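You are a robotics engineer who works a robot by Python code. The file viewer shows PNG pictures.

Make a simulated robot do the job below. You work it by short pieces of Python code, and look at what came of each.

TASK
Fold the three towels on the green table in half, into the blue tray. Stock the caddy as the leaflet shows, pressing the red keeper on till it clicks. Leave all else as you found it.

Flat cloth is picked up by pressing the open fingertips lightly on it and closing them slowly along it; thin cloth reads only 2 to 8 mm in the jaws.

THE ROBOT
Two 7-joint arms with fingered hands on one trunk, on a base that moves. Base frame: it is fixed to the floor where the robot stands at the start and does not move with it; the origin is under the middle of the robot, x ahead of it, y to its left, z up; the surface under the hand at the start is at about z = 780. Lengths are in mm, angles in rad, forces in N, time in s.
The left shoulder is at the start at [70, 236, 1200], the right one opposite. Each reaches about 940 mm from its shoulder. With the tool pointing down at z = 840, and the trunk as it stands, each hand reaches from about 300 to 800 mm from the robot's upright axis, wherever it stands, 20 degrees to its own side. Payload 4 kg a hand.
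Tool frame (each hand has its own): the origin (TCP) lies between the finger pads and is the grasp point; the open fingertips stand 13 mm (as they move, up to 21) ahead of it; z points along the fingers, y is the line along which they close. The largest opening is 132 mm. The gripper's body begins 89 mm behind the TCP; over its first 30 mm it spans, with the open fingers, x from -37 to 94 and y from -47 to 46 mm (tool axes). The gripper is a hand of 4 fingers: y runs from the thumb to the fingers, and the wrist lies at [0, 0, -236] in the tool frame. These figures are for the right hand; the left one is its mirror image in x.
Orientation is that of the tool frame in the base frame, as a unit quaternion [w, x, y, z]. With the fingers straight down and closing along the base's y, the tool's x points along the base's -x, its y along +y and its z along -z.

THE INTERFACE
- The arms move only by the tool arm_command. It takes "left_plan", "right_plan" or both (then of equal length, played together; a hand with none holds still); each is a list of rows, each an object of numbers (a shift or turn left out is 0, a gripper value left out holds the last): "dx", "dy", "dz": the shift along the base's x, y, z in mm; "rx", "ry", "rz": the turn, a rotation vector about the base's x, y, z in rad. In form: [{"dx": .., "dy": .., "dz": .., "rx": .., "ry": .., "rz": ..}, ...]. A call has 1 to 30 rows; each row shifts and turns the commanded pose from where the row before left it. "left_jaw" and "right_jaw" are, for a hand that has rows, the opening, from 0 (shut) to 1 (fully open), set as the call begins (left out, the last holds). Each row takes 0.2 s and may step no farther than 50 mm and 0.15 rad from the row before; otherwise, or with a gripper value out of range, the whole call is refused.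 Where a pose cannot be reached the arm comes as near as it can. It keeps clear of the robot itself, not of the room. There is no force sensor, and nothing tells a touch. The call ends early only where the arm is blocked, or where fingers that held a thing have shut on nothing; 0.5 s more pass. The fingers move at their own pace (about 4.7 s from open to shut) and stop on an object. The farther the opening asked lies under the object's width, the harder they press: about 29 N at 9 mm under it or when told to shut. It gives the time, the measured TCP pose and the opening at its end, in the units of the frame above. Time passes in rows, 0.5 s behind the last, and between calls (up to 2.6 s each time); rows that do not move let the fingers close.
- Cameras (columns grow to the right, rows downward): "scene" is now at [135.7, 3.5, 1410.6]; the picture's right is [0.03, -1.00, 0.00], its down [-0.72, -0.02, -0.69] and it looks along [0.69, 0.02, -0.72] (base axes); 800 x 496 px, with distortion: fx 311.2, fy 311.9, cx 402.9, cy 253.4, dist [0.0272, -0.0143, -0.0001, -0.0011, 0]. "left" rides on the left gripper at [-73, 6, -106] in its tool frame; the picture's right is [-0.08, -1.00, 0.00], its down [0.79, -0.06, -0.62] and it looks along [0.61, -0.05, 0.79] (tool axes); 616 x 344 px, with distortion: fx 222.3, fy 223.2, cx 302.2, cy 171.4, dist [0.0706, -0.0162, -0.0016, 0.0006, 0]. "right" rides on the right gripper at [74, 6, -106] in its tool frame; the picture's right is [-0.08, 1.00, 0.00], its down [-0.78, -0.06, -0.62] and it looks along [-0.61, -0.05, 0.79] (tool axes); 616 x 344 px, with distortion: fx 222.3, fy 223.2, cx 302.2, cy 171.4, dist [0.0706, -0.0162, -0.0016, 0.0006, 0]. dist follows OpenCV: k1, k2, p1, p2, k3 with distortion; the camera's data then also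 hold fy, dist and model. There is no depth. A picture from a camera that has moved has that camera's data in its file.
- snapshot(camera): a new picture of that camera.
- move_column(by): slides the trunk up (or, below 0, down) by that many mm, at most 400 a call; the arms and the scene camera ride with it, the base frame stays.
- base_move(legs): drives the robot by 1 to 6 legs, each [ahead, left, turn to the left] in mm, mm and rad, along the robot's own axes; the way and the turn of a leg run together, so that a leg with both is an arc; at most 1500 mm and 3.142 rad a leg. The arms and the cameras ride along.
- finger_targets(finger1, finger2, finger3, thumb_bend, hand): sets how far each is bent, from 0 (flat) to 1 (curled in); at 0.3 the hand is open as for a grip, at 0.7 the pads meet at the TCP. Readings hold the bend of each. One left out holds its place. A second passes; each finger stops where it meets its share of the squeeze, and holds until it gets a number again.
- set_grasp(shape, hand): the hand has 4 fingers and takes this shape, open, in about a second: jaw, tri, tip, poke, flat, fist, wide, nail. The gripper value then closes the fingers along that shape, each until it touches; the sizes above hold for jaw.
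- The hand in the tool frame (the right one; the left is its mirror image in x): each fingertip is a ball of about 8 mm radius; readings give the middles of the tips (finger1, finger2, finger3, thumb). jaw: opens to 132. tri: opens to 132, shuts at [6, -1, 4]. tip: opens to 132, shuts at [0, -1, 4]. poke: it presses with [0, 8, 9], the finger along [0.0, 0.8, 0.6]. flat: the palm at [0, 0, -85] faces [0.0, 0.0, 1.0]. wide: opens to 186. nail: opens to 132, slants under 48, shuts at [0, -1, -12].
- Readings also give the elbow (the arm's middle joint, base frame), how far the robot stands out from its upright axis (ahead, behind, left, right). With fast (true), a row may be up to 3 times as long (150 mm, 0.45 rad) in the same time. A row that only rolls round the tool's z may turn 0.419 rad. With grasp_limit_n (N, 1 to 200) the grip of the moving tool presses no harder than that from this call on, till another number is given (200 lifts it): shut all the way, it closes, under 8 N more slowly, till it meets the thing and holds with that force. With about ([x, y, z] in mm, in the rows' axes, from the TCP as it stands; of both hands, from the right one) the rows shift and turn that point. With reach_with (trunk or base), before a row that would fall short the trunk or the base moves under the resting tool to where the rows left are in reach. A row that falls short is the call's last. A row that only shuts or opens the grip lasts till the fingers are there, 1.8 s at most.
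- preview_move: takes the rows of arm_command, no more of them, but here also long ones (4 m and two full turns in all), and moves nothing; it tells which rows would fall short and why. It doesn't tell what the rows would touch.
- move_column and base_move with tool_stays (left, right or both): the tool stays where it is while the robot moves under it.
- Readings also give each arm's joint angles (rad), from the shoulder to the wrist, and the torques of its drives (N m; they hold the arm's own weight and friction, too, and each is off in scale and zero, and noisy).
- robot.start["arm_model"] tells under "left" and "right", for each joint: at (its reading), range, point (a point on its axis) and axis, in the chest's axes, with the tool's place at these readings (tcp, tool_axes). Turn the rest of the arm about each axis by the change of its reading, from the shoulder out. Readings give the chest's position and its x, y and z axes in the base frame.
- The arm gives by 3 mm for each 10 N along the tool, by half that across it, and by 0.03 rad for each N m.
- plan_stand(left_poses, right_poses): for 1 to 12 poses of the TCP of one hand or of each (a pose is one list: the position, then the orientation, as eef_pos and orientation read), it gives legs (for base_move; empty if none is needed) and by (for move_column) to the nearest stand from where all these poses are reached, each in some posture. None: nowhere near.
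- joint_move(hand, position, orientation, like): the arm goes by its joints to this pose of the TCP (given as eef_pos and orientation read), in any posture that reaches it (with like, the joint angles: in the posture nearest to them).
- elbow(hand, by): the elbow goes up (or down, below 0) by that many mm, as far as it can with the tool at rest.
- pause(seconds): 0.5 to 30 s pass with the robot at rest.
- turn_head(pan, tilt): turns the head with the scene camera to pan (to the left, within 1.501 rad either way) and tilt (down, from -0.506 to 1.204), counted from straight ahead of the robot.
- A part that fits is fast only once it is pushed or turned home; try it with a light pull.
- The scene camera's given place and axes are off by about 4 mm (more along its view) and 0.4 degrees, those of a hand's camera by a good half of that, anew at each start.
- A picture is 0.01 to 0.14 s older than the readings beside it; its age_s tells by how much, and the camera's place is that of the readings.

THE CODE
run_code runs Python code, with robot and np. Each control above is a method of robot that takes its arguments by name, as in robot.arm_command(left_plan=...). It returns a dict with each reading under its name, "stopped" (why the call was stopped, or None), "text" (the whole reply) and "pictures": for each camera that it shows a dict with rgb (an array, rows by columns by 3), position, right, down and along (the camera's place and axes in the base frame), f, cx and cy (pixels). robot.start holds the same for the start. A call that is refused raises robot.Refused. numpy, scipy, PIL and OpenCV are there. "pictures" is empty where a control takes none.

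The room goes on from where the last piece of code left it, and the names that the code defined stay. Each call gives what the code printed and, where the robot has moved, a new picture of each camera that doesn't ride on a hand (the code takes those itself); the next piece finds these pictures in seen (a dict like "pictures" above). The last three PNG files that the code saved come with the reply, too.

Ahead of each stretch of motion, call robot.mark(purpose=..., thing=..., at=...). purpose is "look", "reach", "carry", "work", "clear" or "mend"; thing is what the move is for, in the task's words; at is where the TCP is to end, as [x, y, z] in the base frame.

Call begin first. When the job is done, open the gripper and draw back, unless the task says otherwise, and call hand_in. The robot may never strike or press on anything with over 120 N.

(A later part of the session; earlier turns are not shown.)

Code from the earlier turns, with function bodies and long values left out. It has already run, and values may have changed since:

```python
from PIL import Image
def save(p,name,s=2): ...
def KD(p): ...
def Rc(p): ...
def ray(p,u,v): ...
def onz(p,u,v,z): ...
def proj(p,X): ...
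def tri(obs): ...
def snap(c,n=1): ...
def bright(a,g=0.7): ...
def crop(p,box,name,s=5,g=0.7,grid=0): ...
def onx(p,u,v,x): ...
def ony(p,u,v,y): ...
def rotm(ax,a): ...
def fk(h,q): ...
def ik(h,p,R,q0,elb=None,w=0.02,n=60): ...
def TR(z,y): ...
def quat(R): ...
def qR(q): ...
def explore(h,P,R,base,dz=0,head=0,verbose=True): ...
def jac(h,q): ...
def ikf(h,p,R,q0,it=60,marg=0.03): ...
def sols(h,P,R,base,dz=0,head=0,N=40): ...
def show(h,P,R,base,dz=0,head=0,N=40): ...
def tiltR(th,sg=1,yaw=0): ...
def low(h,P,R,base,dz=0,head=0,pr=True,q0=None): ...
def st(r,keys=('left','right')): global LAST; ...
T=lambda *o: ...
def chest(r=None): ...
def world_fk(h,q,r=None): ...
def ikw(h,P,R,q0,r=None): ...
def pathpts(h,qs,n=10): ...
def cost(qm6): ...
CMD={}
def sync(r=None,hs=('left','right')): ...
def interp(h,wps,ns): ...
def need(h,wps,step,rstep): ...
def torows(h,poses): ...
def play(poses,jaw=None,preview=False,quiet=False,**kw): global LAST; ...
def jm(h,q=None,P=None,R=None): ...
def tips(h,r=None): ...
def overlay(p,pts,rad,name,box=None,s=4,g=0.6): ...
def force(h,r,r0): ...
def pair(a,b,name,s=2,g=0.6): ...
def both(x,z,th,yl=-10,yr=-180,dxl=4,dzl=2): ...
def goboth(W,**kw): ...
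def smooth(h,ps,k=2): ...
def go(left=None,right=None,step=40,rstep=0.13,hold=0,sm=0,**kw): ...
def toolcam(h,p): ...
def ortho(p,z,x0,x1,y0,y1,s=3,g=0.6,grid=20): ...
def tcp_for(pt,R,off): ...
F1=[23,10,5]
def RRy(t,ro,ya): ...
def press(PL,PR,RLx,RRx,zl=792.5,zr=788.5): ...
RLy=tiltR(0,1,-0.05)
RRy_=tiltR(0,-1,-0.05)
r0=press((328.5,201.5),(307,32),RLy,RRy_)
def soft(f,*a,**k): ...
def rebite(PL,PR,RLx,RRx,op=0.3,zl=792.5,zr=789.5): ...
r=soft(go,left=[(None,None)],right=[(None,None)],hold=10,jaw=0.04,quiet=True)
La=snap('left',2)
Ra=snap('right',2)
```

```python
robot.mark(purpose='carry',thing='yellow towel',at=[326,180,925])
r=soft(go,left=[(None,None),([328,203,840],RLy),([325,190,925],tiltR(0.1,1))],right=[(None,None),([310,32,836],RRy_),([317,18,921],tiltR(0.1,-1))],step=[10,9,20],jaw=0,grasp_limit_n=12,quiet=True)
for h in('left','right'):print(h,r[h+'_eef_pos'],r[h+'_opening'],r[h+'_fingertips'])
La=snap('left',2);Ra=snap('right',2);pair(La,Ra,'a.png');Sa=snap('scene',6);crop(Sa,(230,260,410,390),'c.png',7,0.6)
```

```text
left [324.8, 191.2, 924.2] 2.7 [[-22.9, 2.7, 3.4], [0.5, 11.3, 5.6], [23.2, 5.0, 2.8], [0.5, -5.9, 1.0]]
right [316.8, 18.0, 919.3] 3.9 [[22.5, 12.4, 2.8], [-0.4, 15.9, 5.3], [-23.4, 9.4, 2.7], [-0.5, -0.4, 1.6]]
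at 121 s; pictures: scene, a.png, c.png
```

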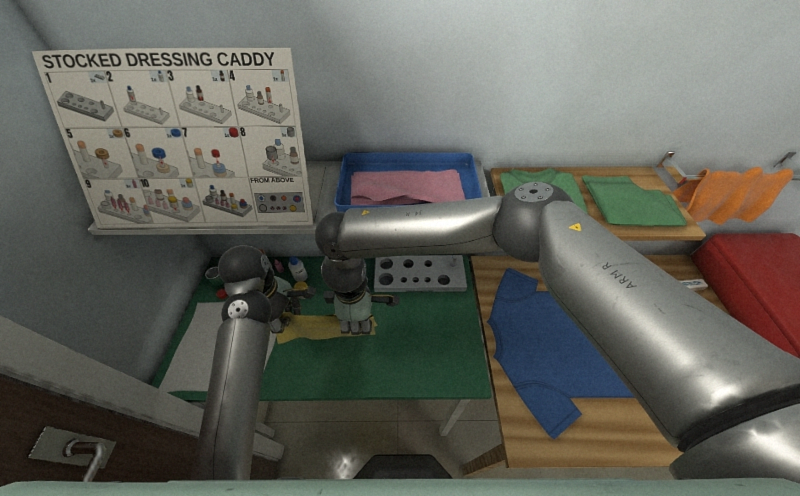

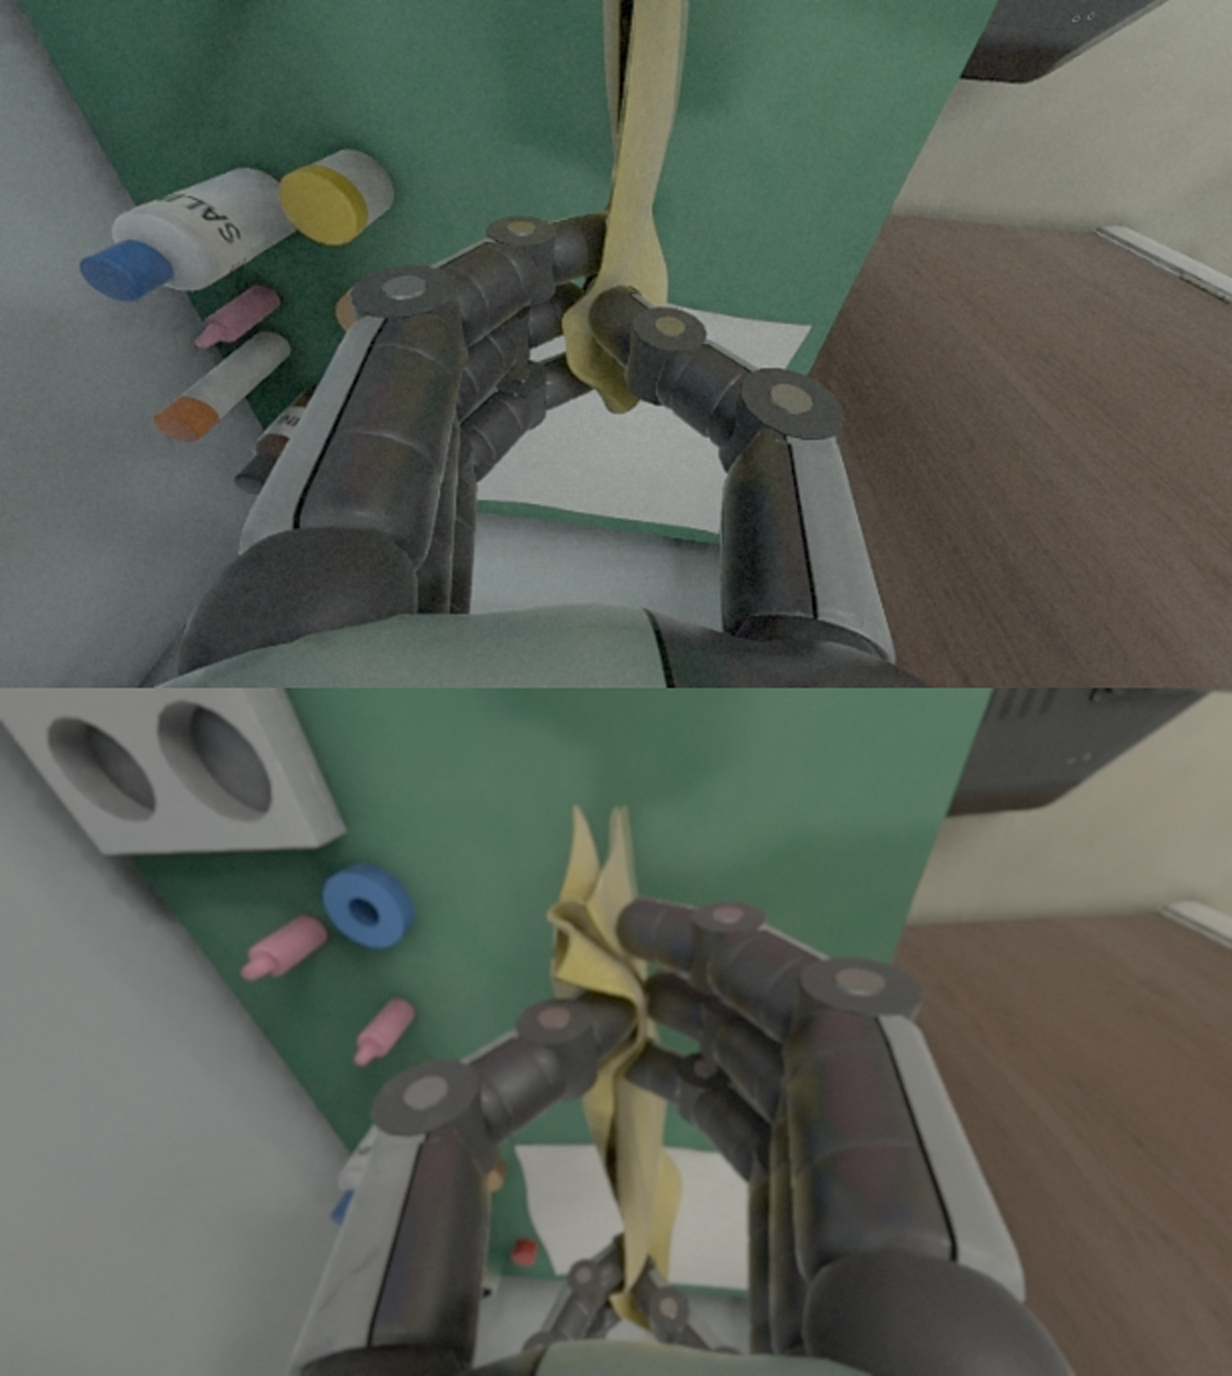

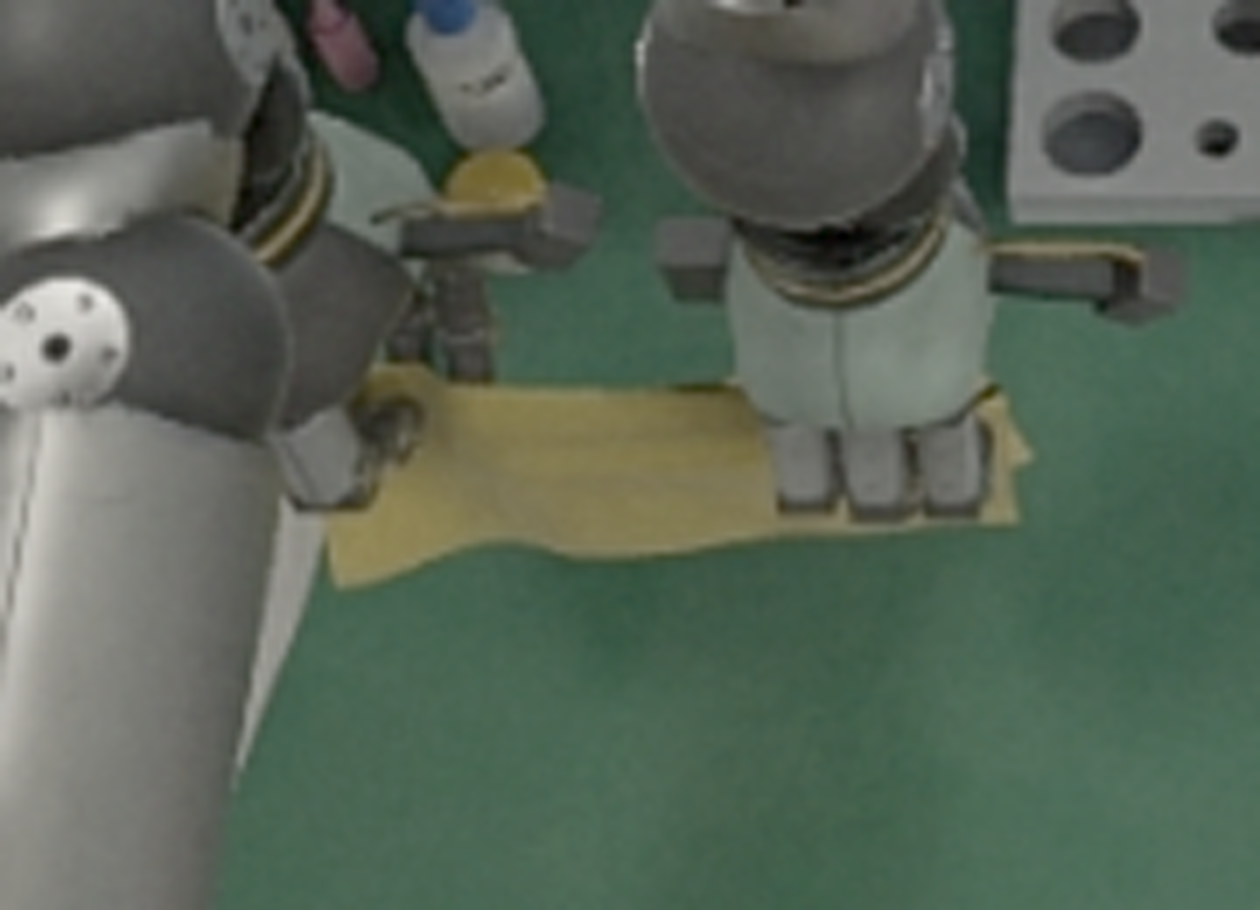

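```python
def bothy(x,z,th,yc=-96,d=86.5): return both(x,z,th,yc+d,yc-d)
W=[bothy(350,1120,0.72,-60),bothy(385,1275,1.05),bothy(540,1280,1.0),bothy(574,1258,0.93)]
goboth(W,step=[32,30,25,15],sm=2,preview=True)
robot.mark(purpose='carry',thing='yellow towel',at=[578,-10,1260])
r=goboth(W,step=[32,30,25,15],sm=2)
La=snap('left',2);Ra=snap('right',2);pair(La,Ra,'a.png');Sa=snap('scene',6);crop(Sa,(300,90,530,260),'c.png',6,0.6)
```

```text
every row is in reach
left fingertips at the last pose, as now bent (base frame): [[582.0, -32.0, 1260.0], [589.0, -9.0, 1265.0], [583.0, 14.0, 1262.0], [575.0, -9.0, 1254.0]]
right fingertips at the last pose, as now bent (base frame): [[565.0, -206.0, 1243.0], [565.0, -183.0, 1238.0], [567.0, -160.0, 1245.0], [571.0, -183.0, 1254.0]]
stopped None t 126.8 base [-148.2, -85.6, -0.005] chest [-144.3, -84.5, 1399.3] out [750.0, 290.0, 320.0, 400.0]
  left [578.3, -8.6, 1259.2] [0.316, 0.633, 0.631, 0.317] open 0.0 elb [178.9, 167.9, 1165.9] 
     q [0.754, 0.093, -0.475, 1.796, -0.127, -1.595, 0.609] tq [17.49, -0.38, 0.54, 5.76, 0.66, 0.56, 0.17]
  right [570.5, -183.0, 1254.2] [0.319, -0.63, 0.631, -0.32] open 3.5 elb [205.9, -413.0, 1575.0] 
     q [2.173, 0.339, -2.197, 1.792, -0.897, -0.463, -0.178] tq [24.13, -0.47, 5.4, -5.06, -0.12, -0.73, 0.18]
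   err left [ 0.3  0.9 -0.8] [0.003, 0.001, -0.002]
   err right [ 0.5 -0.5 -1.8] [-0.001, -0.008, -0.002]
at 128 s; pictures: scene, a.png, c.png
```

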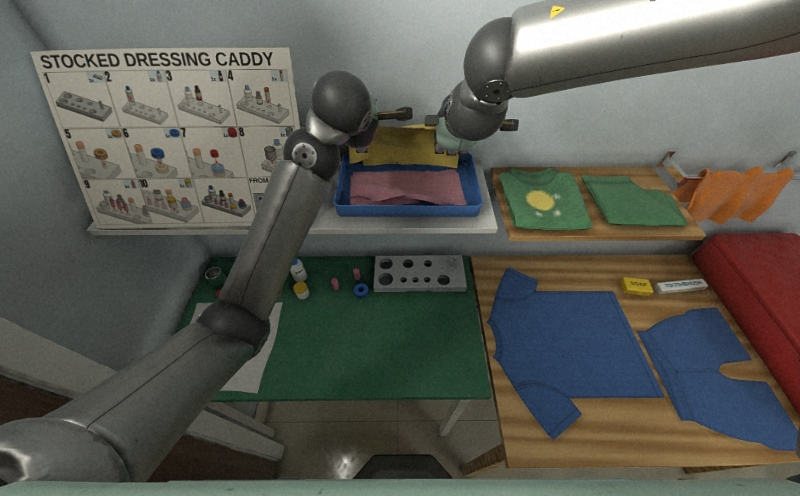

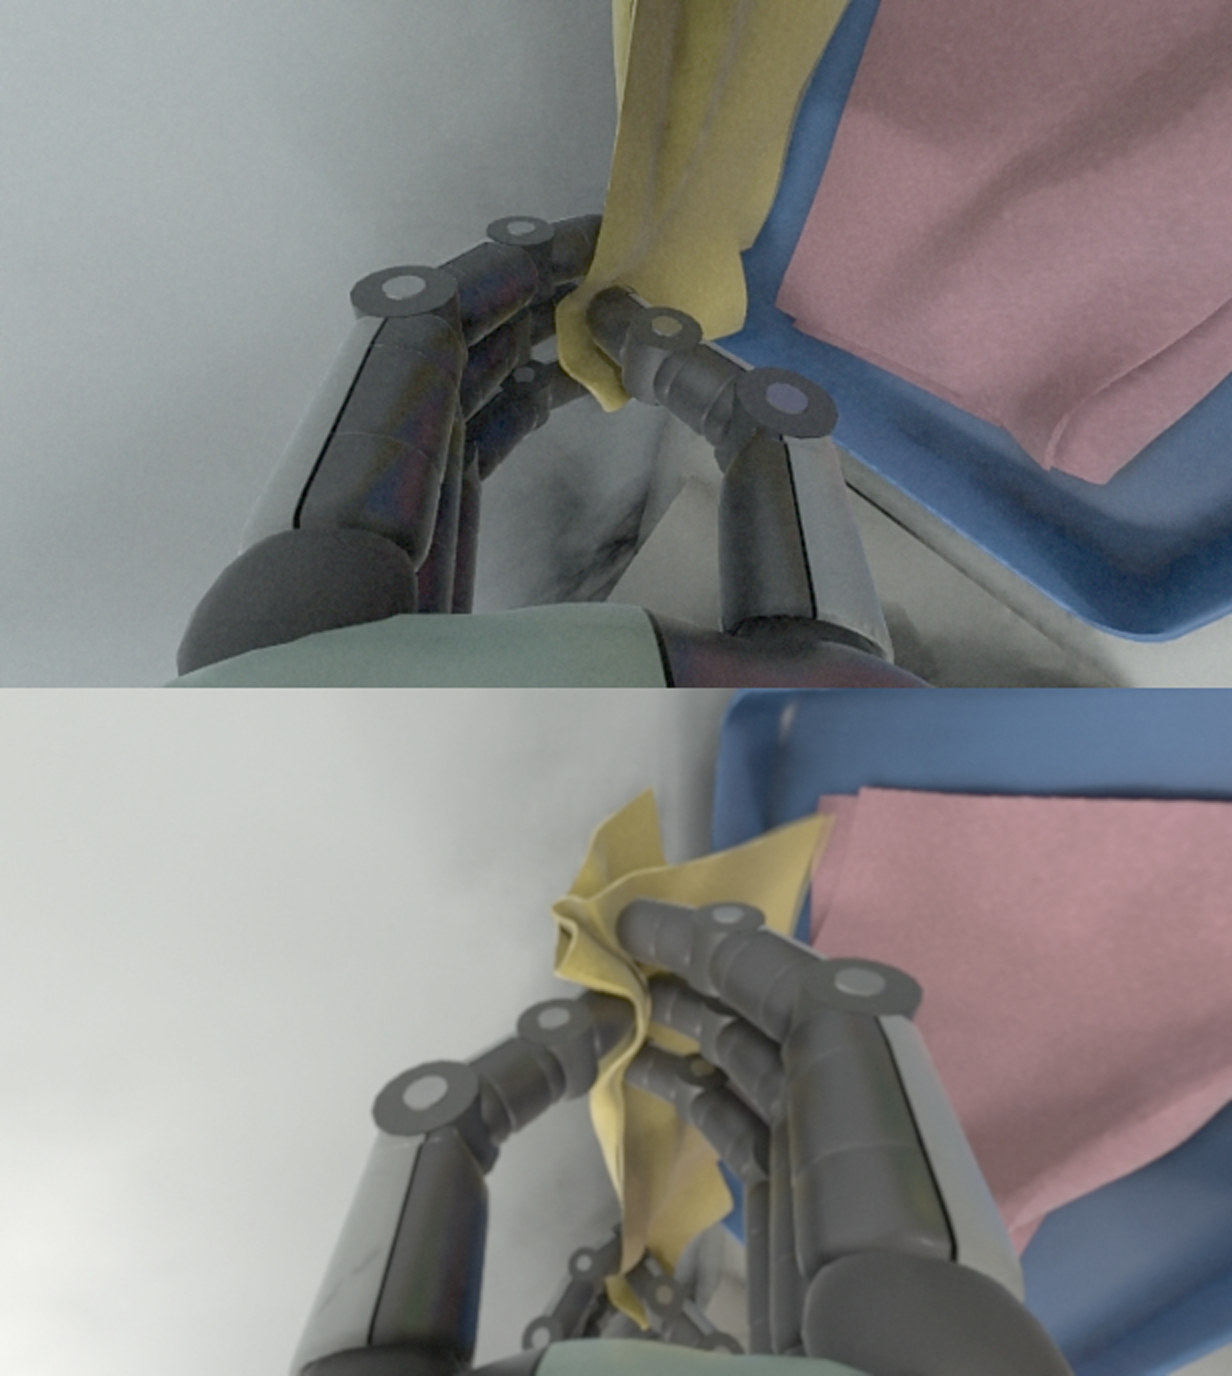

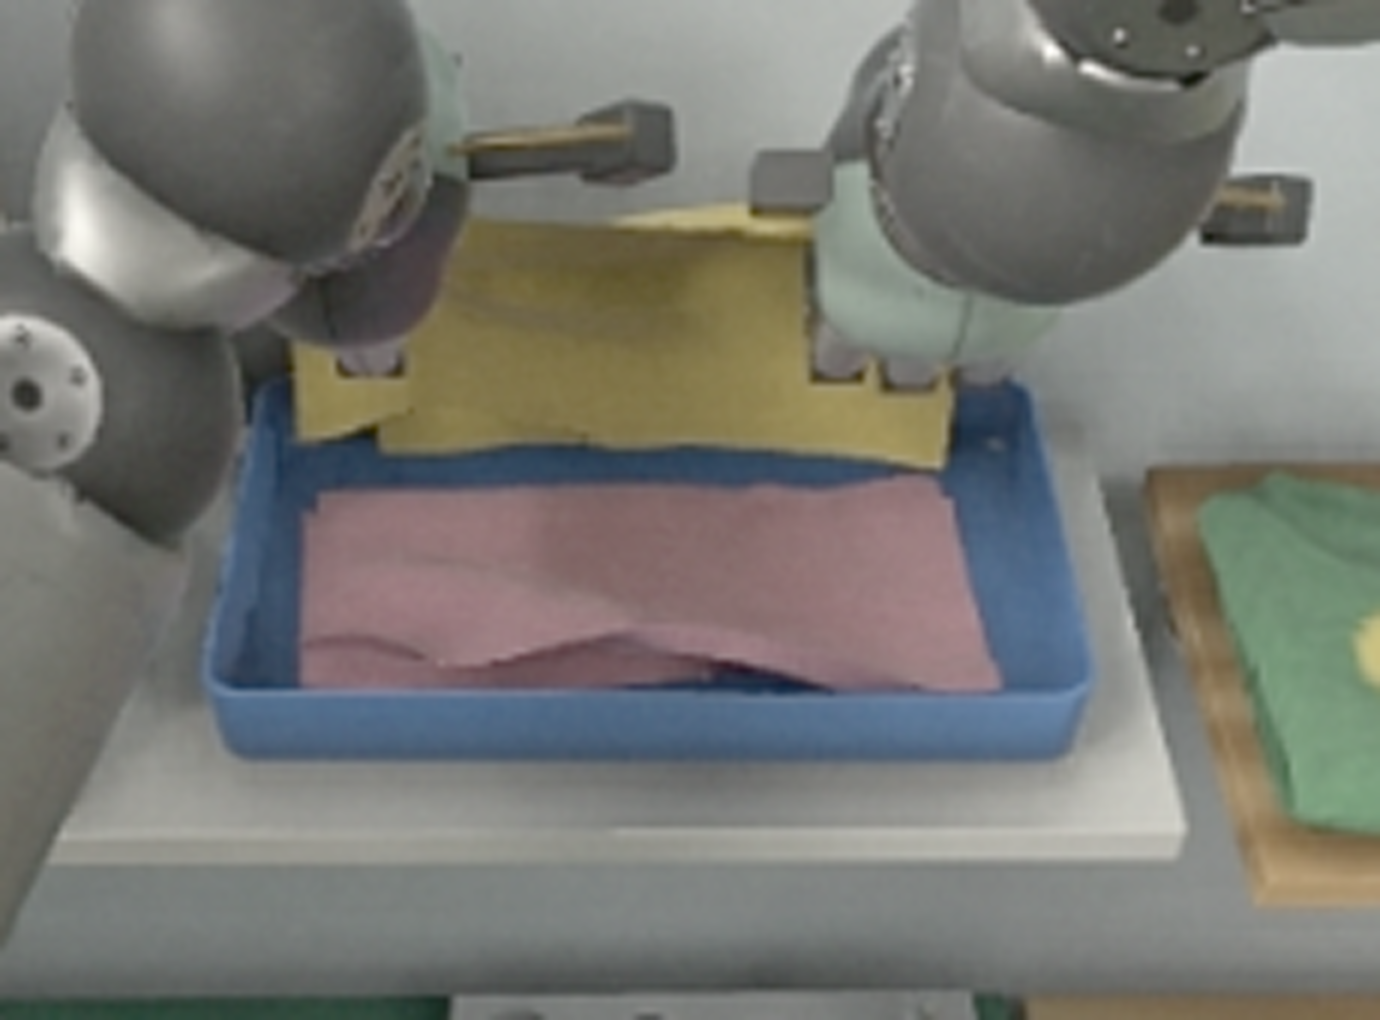

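```python
W=[bothy(589,1246,0.9),bothy(579,1226,0.8),bothy(540,1192,0.66),bothy(520,1186,0.6)]
robot.mark(purpose='carry',thing='yellow towel',at=[524,-10,1188])
r=goboth(W,step=11,sm=1,quiet=True)
La=snap('left',2);Ra=snap('right',2);pair(La,Ra,'a.png')
Image.fromarray(np.vstack([ortho(La,1150,420,650,-270,70),ortho(Ra,1145,420,650,-270,70)])).save('b.png')
```

```text
at 131 s; pictures: scene, a.png, b.png
```

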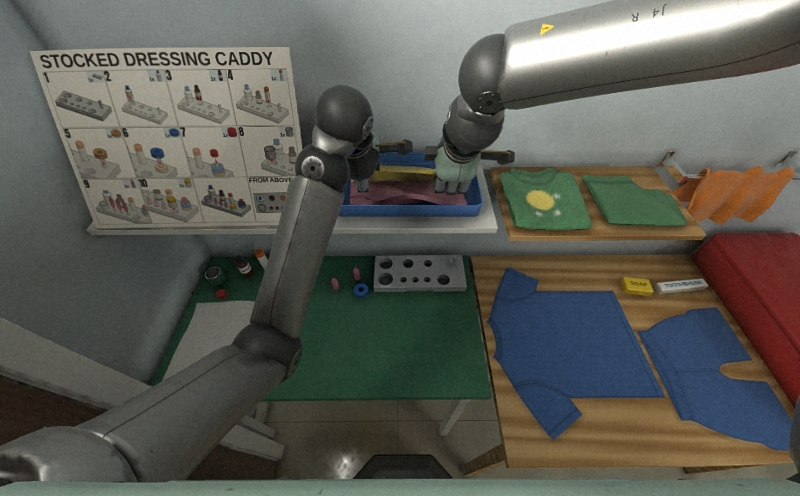

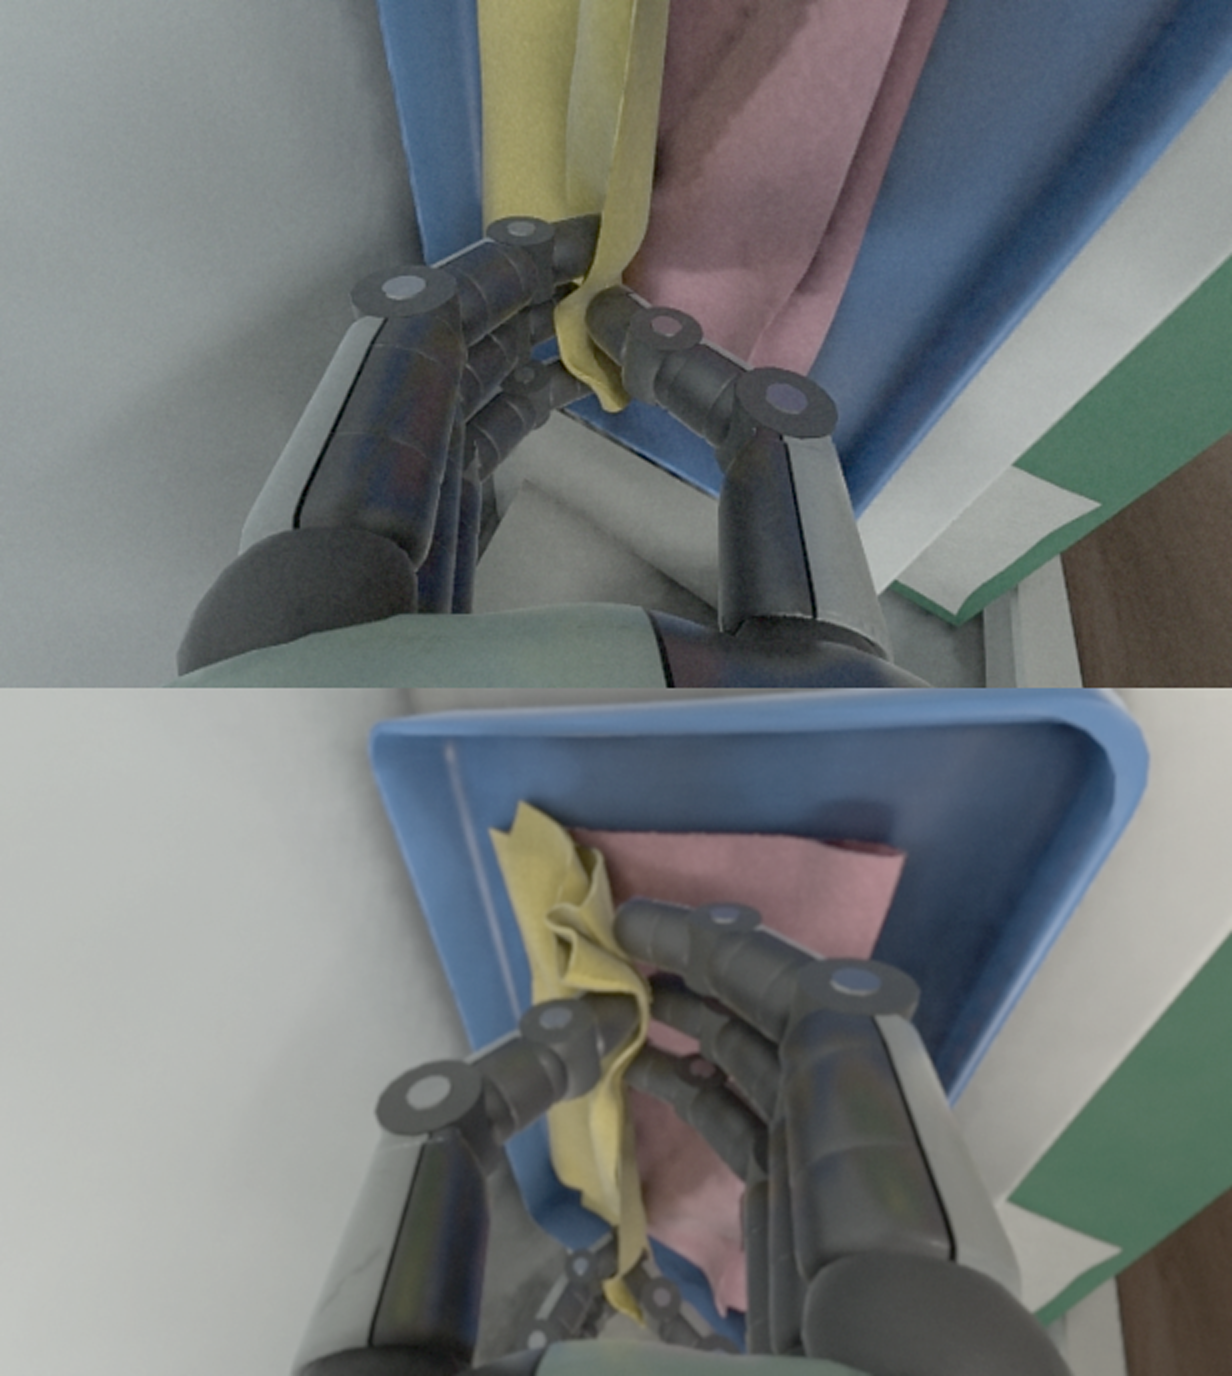

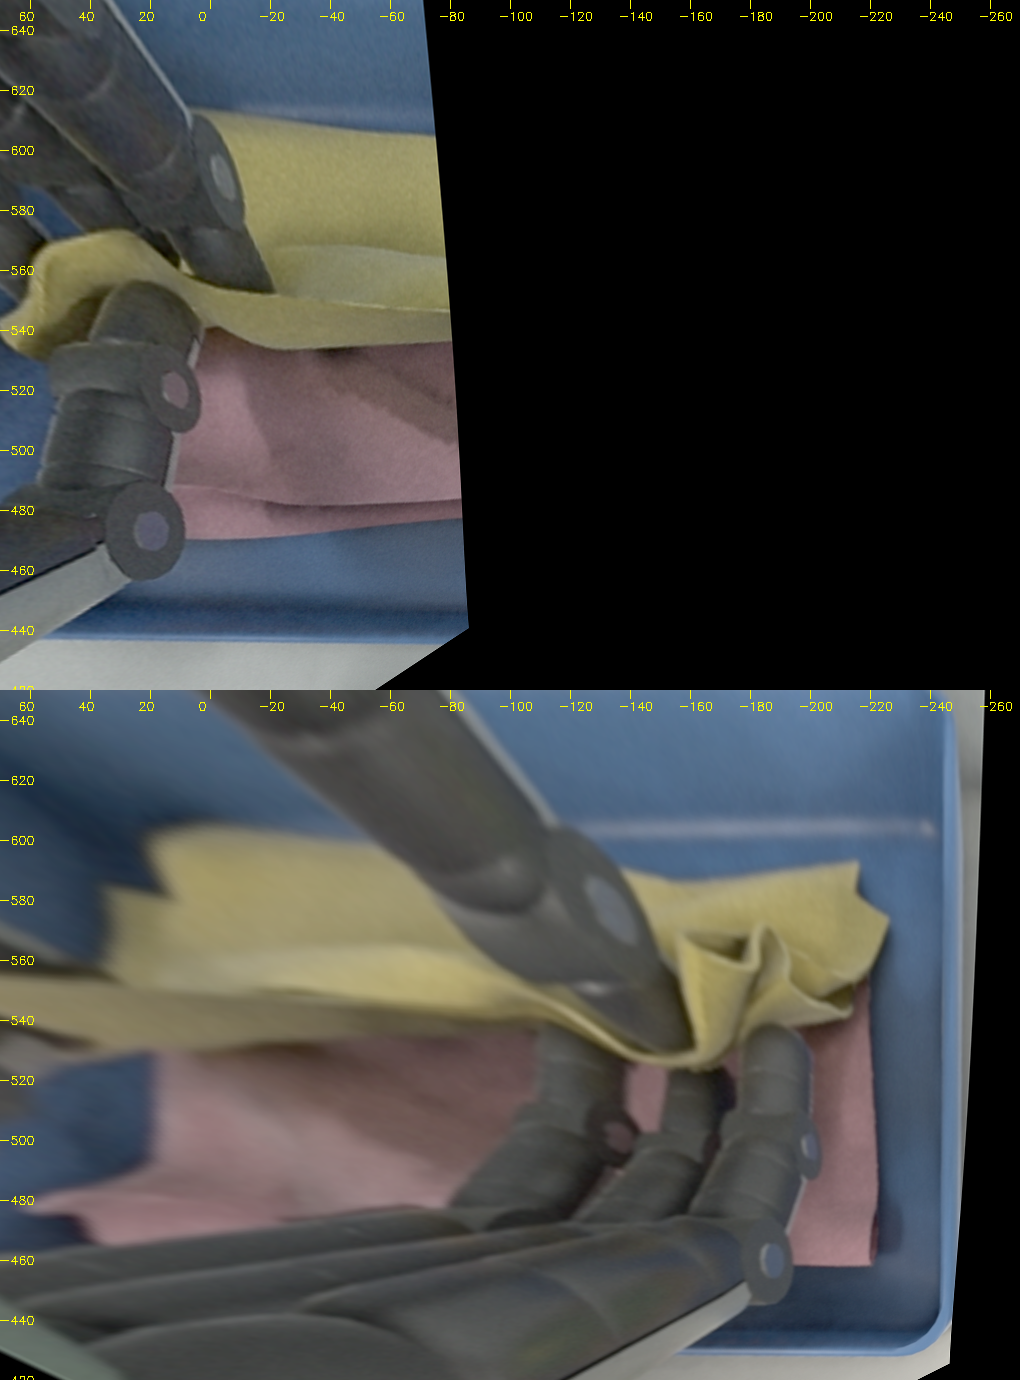

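```python
r=goboth([bothy(508,1183,0.6)],step=6,quiet=True)
robot.mark(purpose='clear',thing='yellow towel',at=[474,-10,1227])
r=goboth([bothy(505,1185,0.6),bothy(499,1198,0.62),bothy(470,1225,0.75)],step=[1.2,4,12],jaw=0.3,quiet=True)
La=snap('left',4);Ra=snap('right',4);pair(La,Ra,'a.png');Sa=snap('scene',6);crop(Sa,(320,130,500,230),'c.png',8,0.6)
Image.fromarray(np.vstack([ortho(La,1153,420,650,-270,70),ortho(Ra,1148,420,650,-270,70)])).save('b.png')
```

```text
at 136 s; pictures: scene, a.png, c.png, b.png
```

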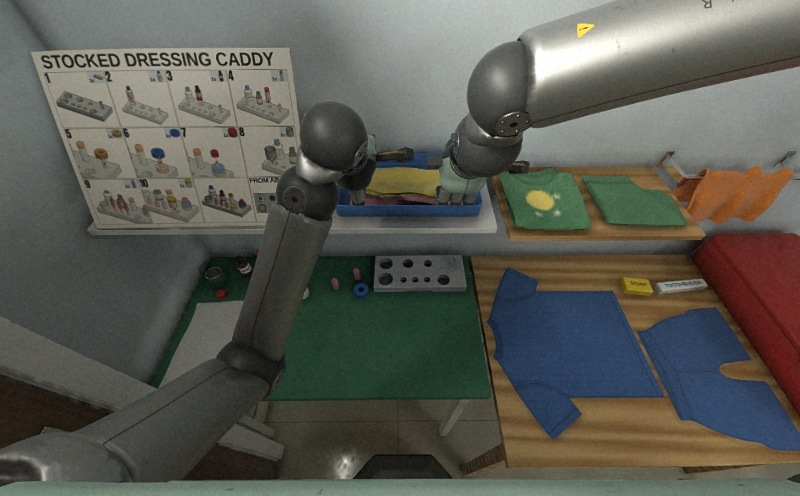

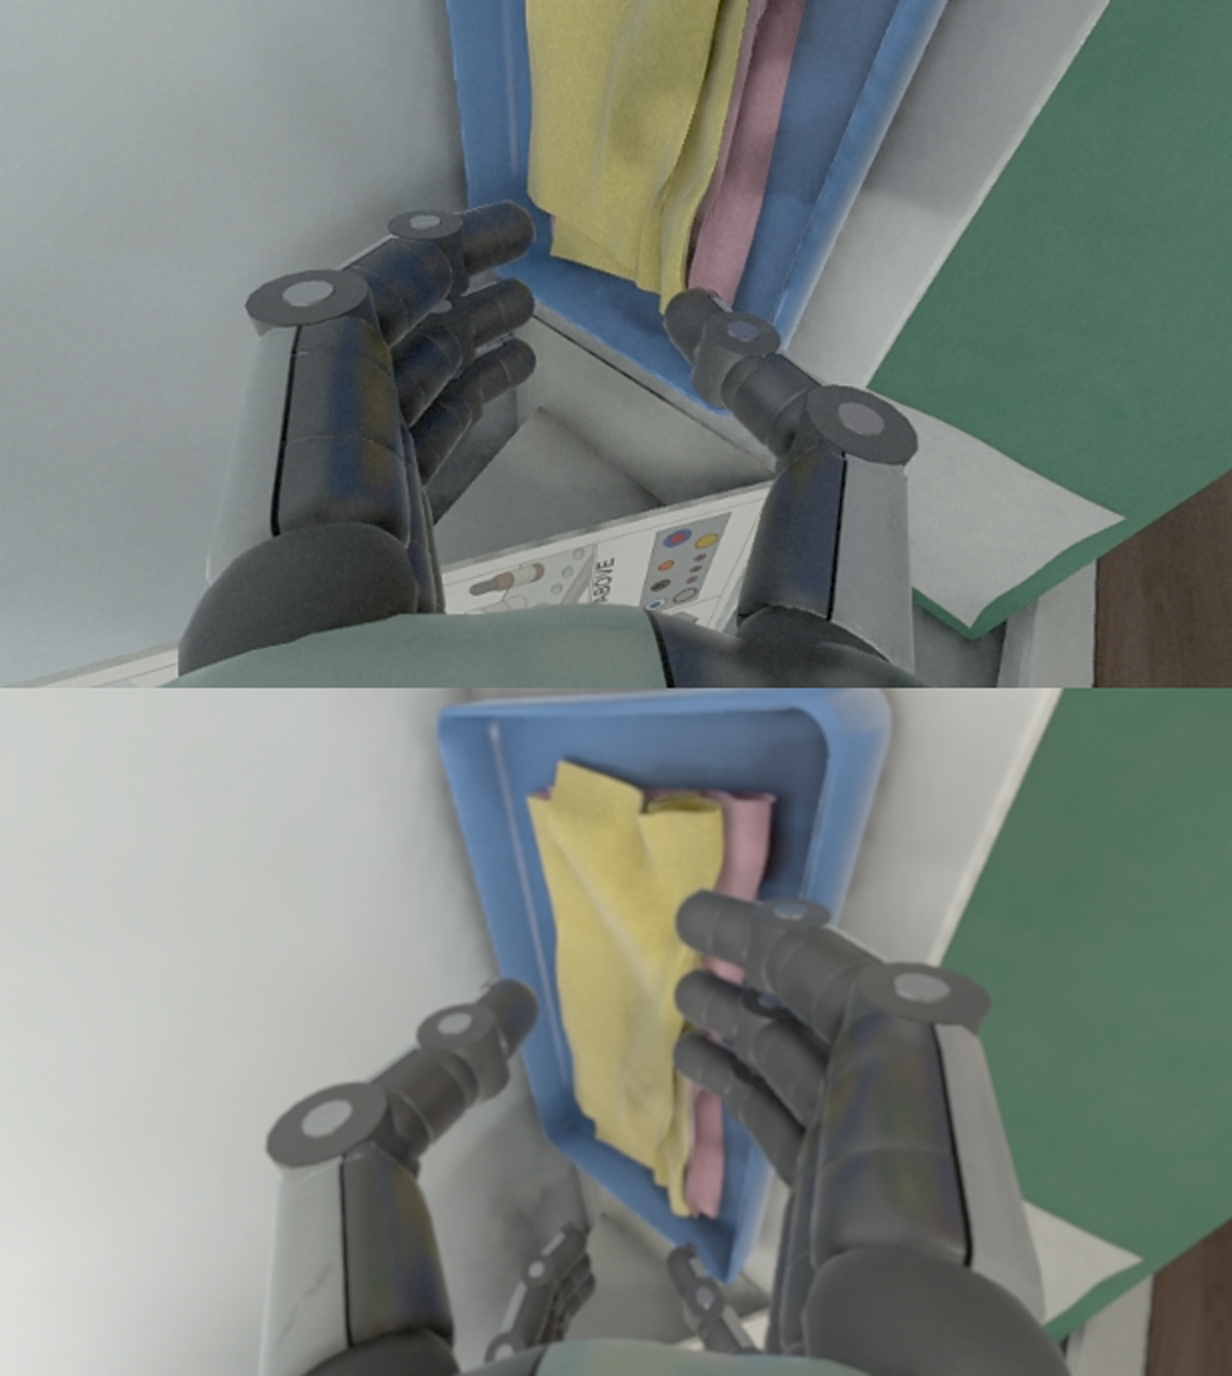

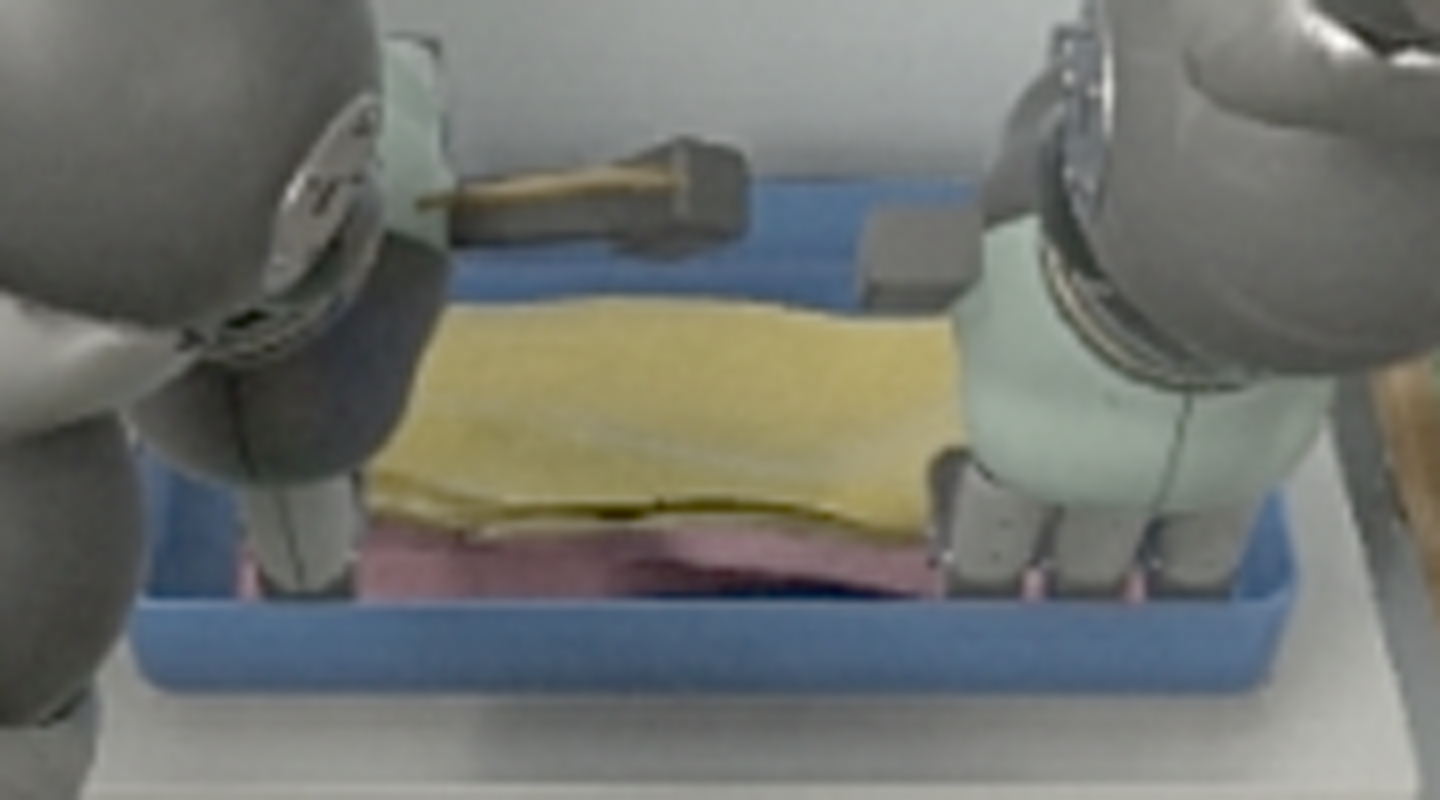

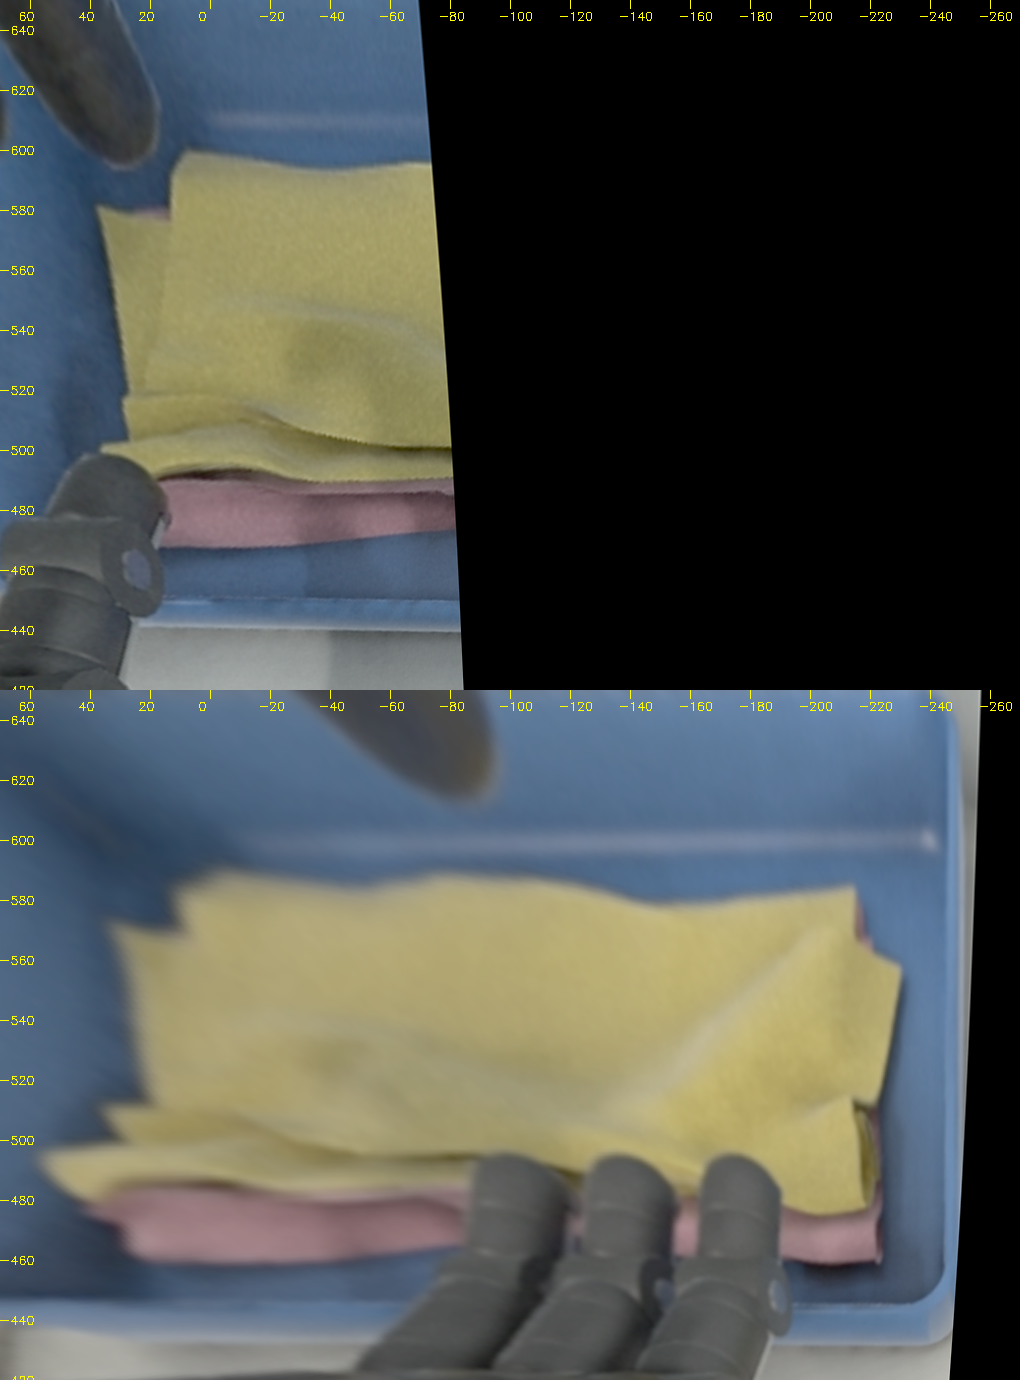

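```python
Rt=tiltR(0.6,1);Rb_=RRy(0.35,0.38,0.15);TH=[0,-10.5,3.6]
robot.mark(purpose='mend',thing='yellow towel',at=[599,-8,1180])
r=go(left=[([540,-10,1222],tiltR(0.68,1)),(tcp_for([588,-8,1178],Rt,TH),Rt)],right=[([535,-183,1222],RRy(0.55,0.2,0.08)),(tcp_for([577,-205,1178],Rb_,F1),Rb_)],step=[18,12],jaw=0.01,sm=1,quiet=True)
print(tips('left'),tips('right'))
La=snap('left',4);Ra=snap('right',4);pair(La,Ra,'a.png')
Image.fromarray(np.hstack([ortho(La,1149,520,640,-80,60,6),ortho(Ra,1143,520,640,-260,-120,6)])).save('b.png')
print(onz(La,275,100,1180))
```

```text
[[ 599.3  -30.8 1183.6]
 [ 603.5   -7.6 1183.7]
 [ 600.3   15.7 1183.3]
 [ 589.2   -7.  1178.4]] [[ 580.7 -207.2 1177.9]
 [ 576.  -185.2 1184.3]
 [ 578.5 -164.9 1194.5]
 [ 589.3 -186.6 1191.1]]
[ 619.9  -33.9 1180. ]
at 139 s; pictures: scene, a.png, b.png
```

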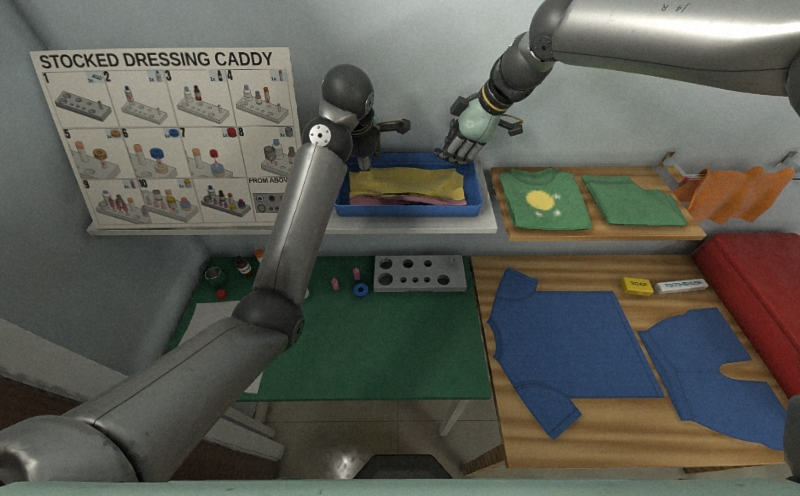

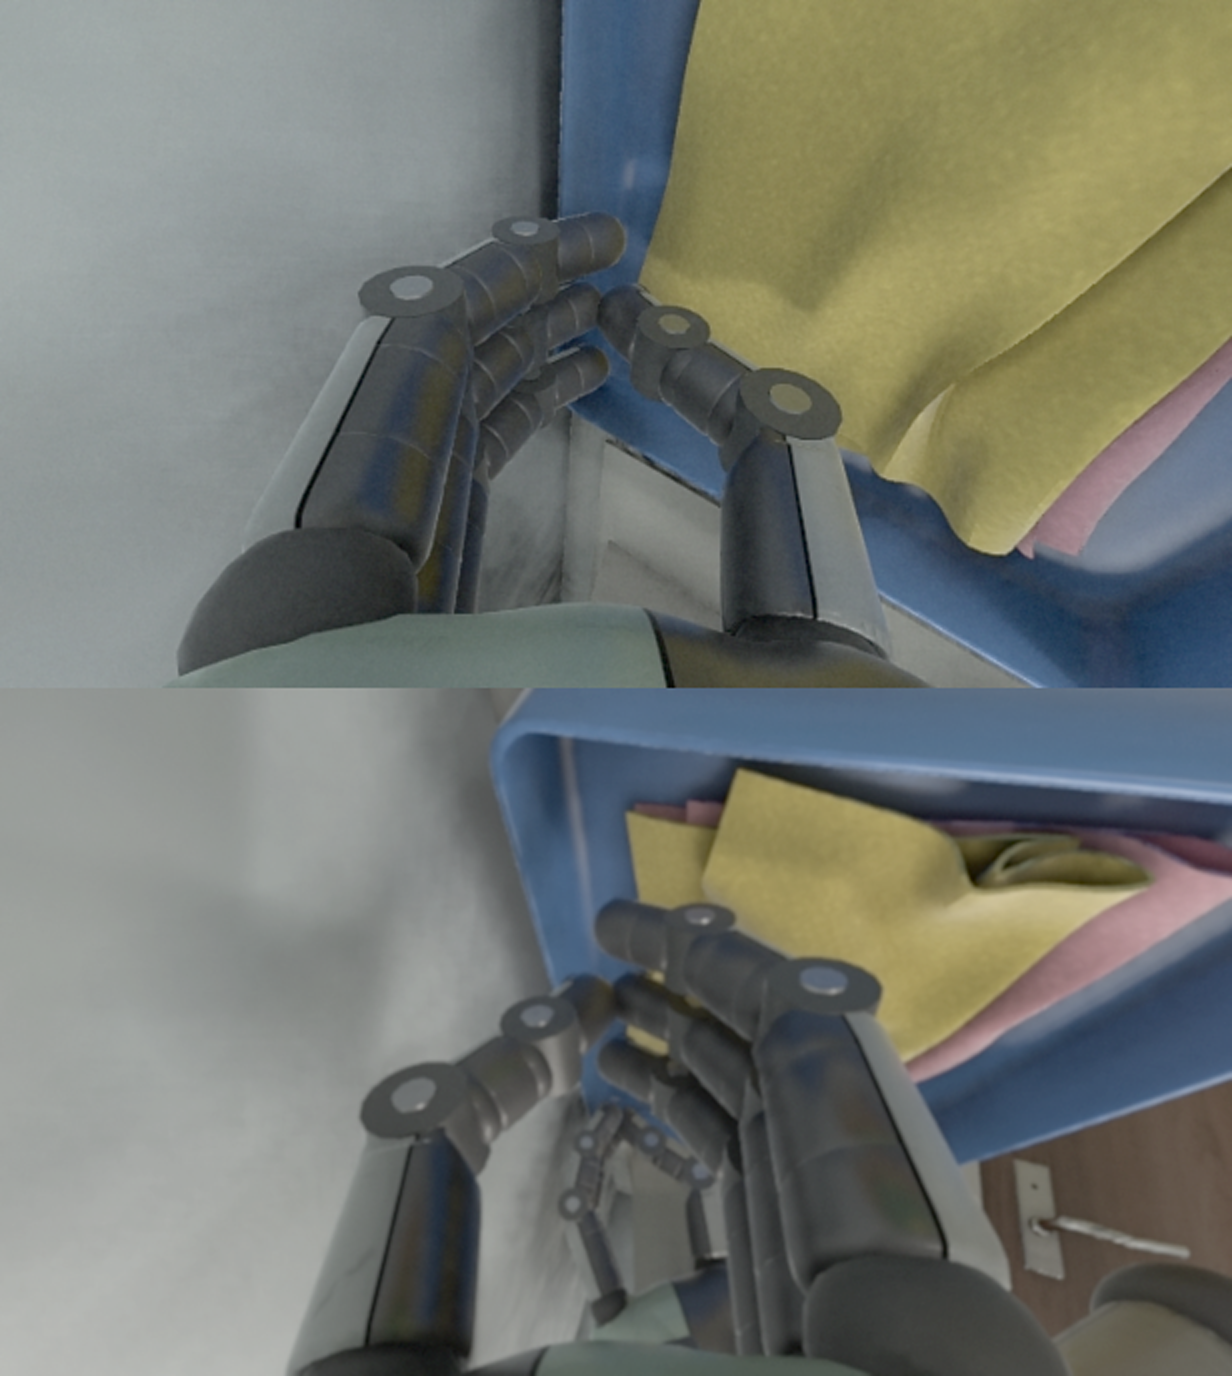

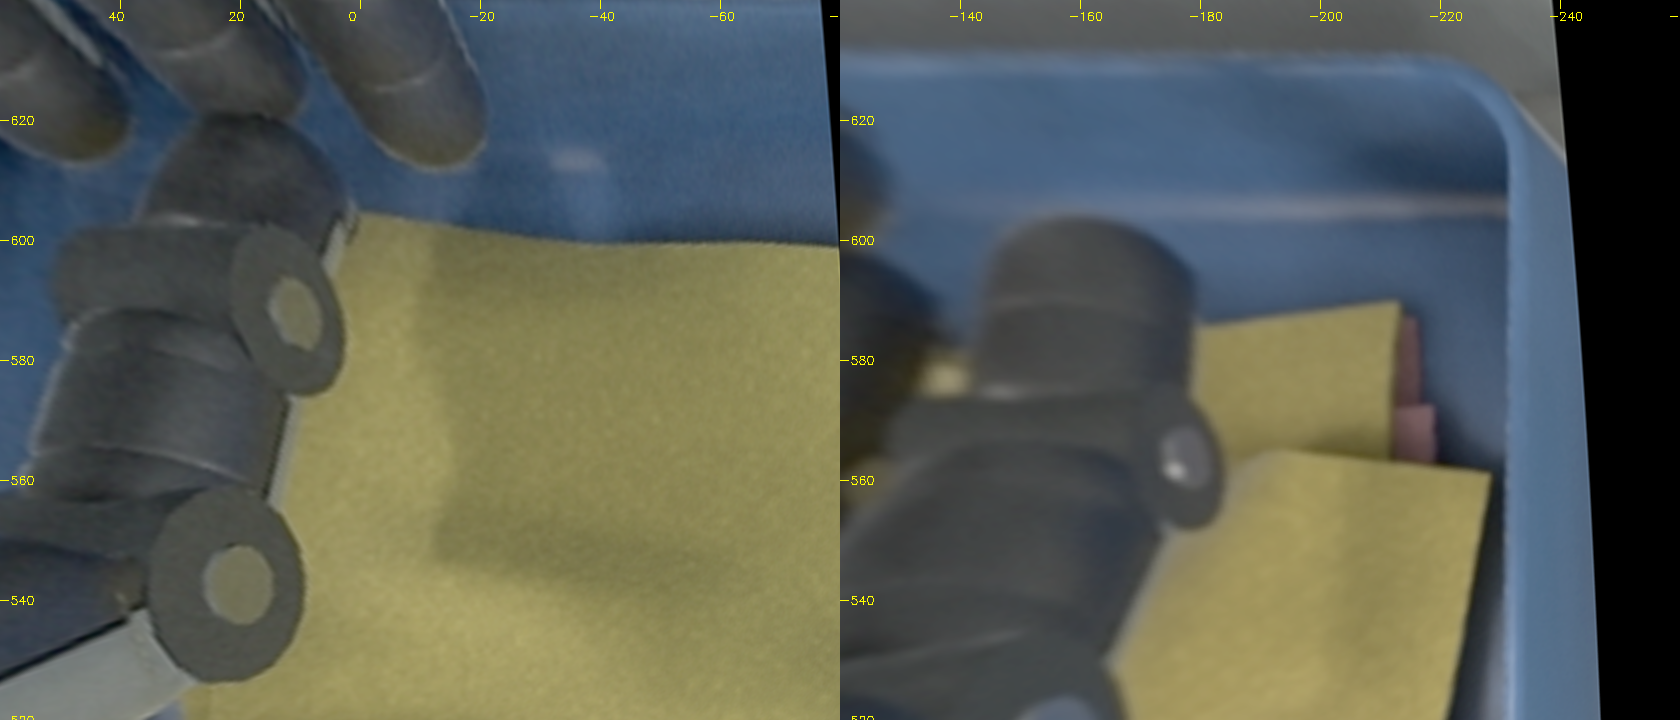

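```python
TH=np.array(LAST['left_fingertips'][3]);F1=np.array(LAST['right_fingertips'][0])
r=go(left=[(tcp_for([592.5,-9,1161],Rt,TH),Rt)],right=[(tcp_for([580,-202,1156],Rb_,F1),Rb_)],step=8,quiet=True);r0=r
r=go(left=[(tcp_for([592.5,-9,1154],Rt,TH),Rt)],right=[(tcp_for([580,-202,1148],Rb_,F1),Rb_)],step=3,quiet=True)
print(force('left',r,r0),force('right',r,r0),tips('left')[3],tips('right')[0],[np.array(r[h+'_eef_pos'])-CMD[h][0] for h in('left','right')])
```

```text
[-1.1 -1.3  1.7] [ 0.6 -0.5  0.4] [ 594.5   -9.1 1156.3] [ 585.4 -204.3 1151.7] [array([-0.3,  0.8, -0.4]), array([ 0.4, -1.2, -0.8])]
at 143 s; pictures: scene
```

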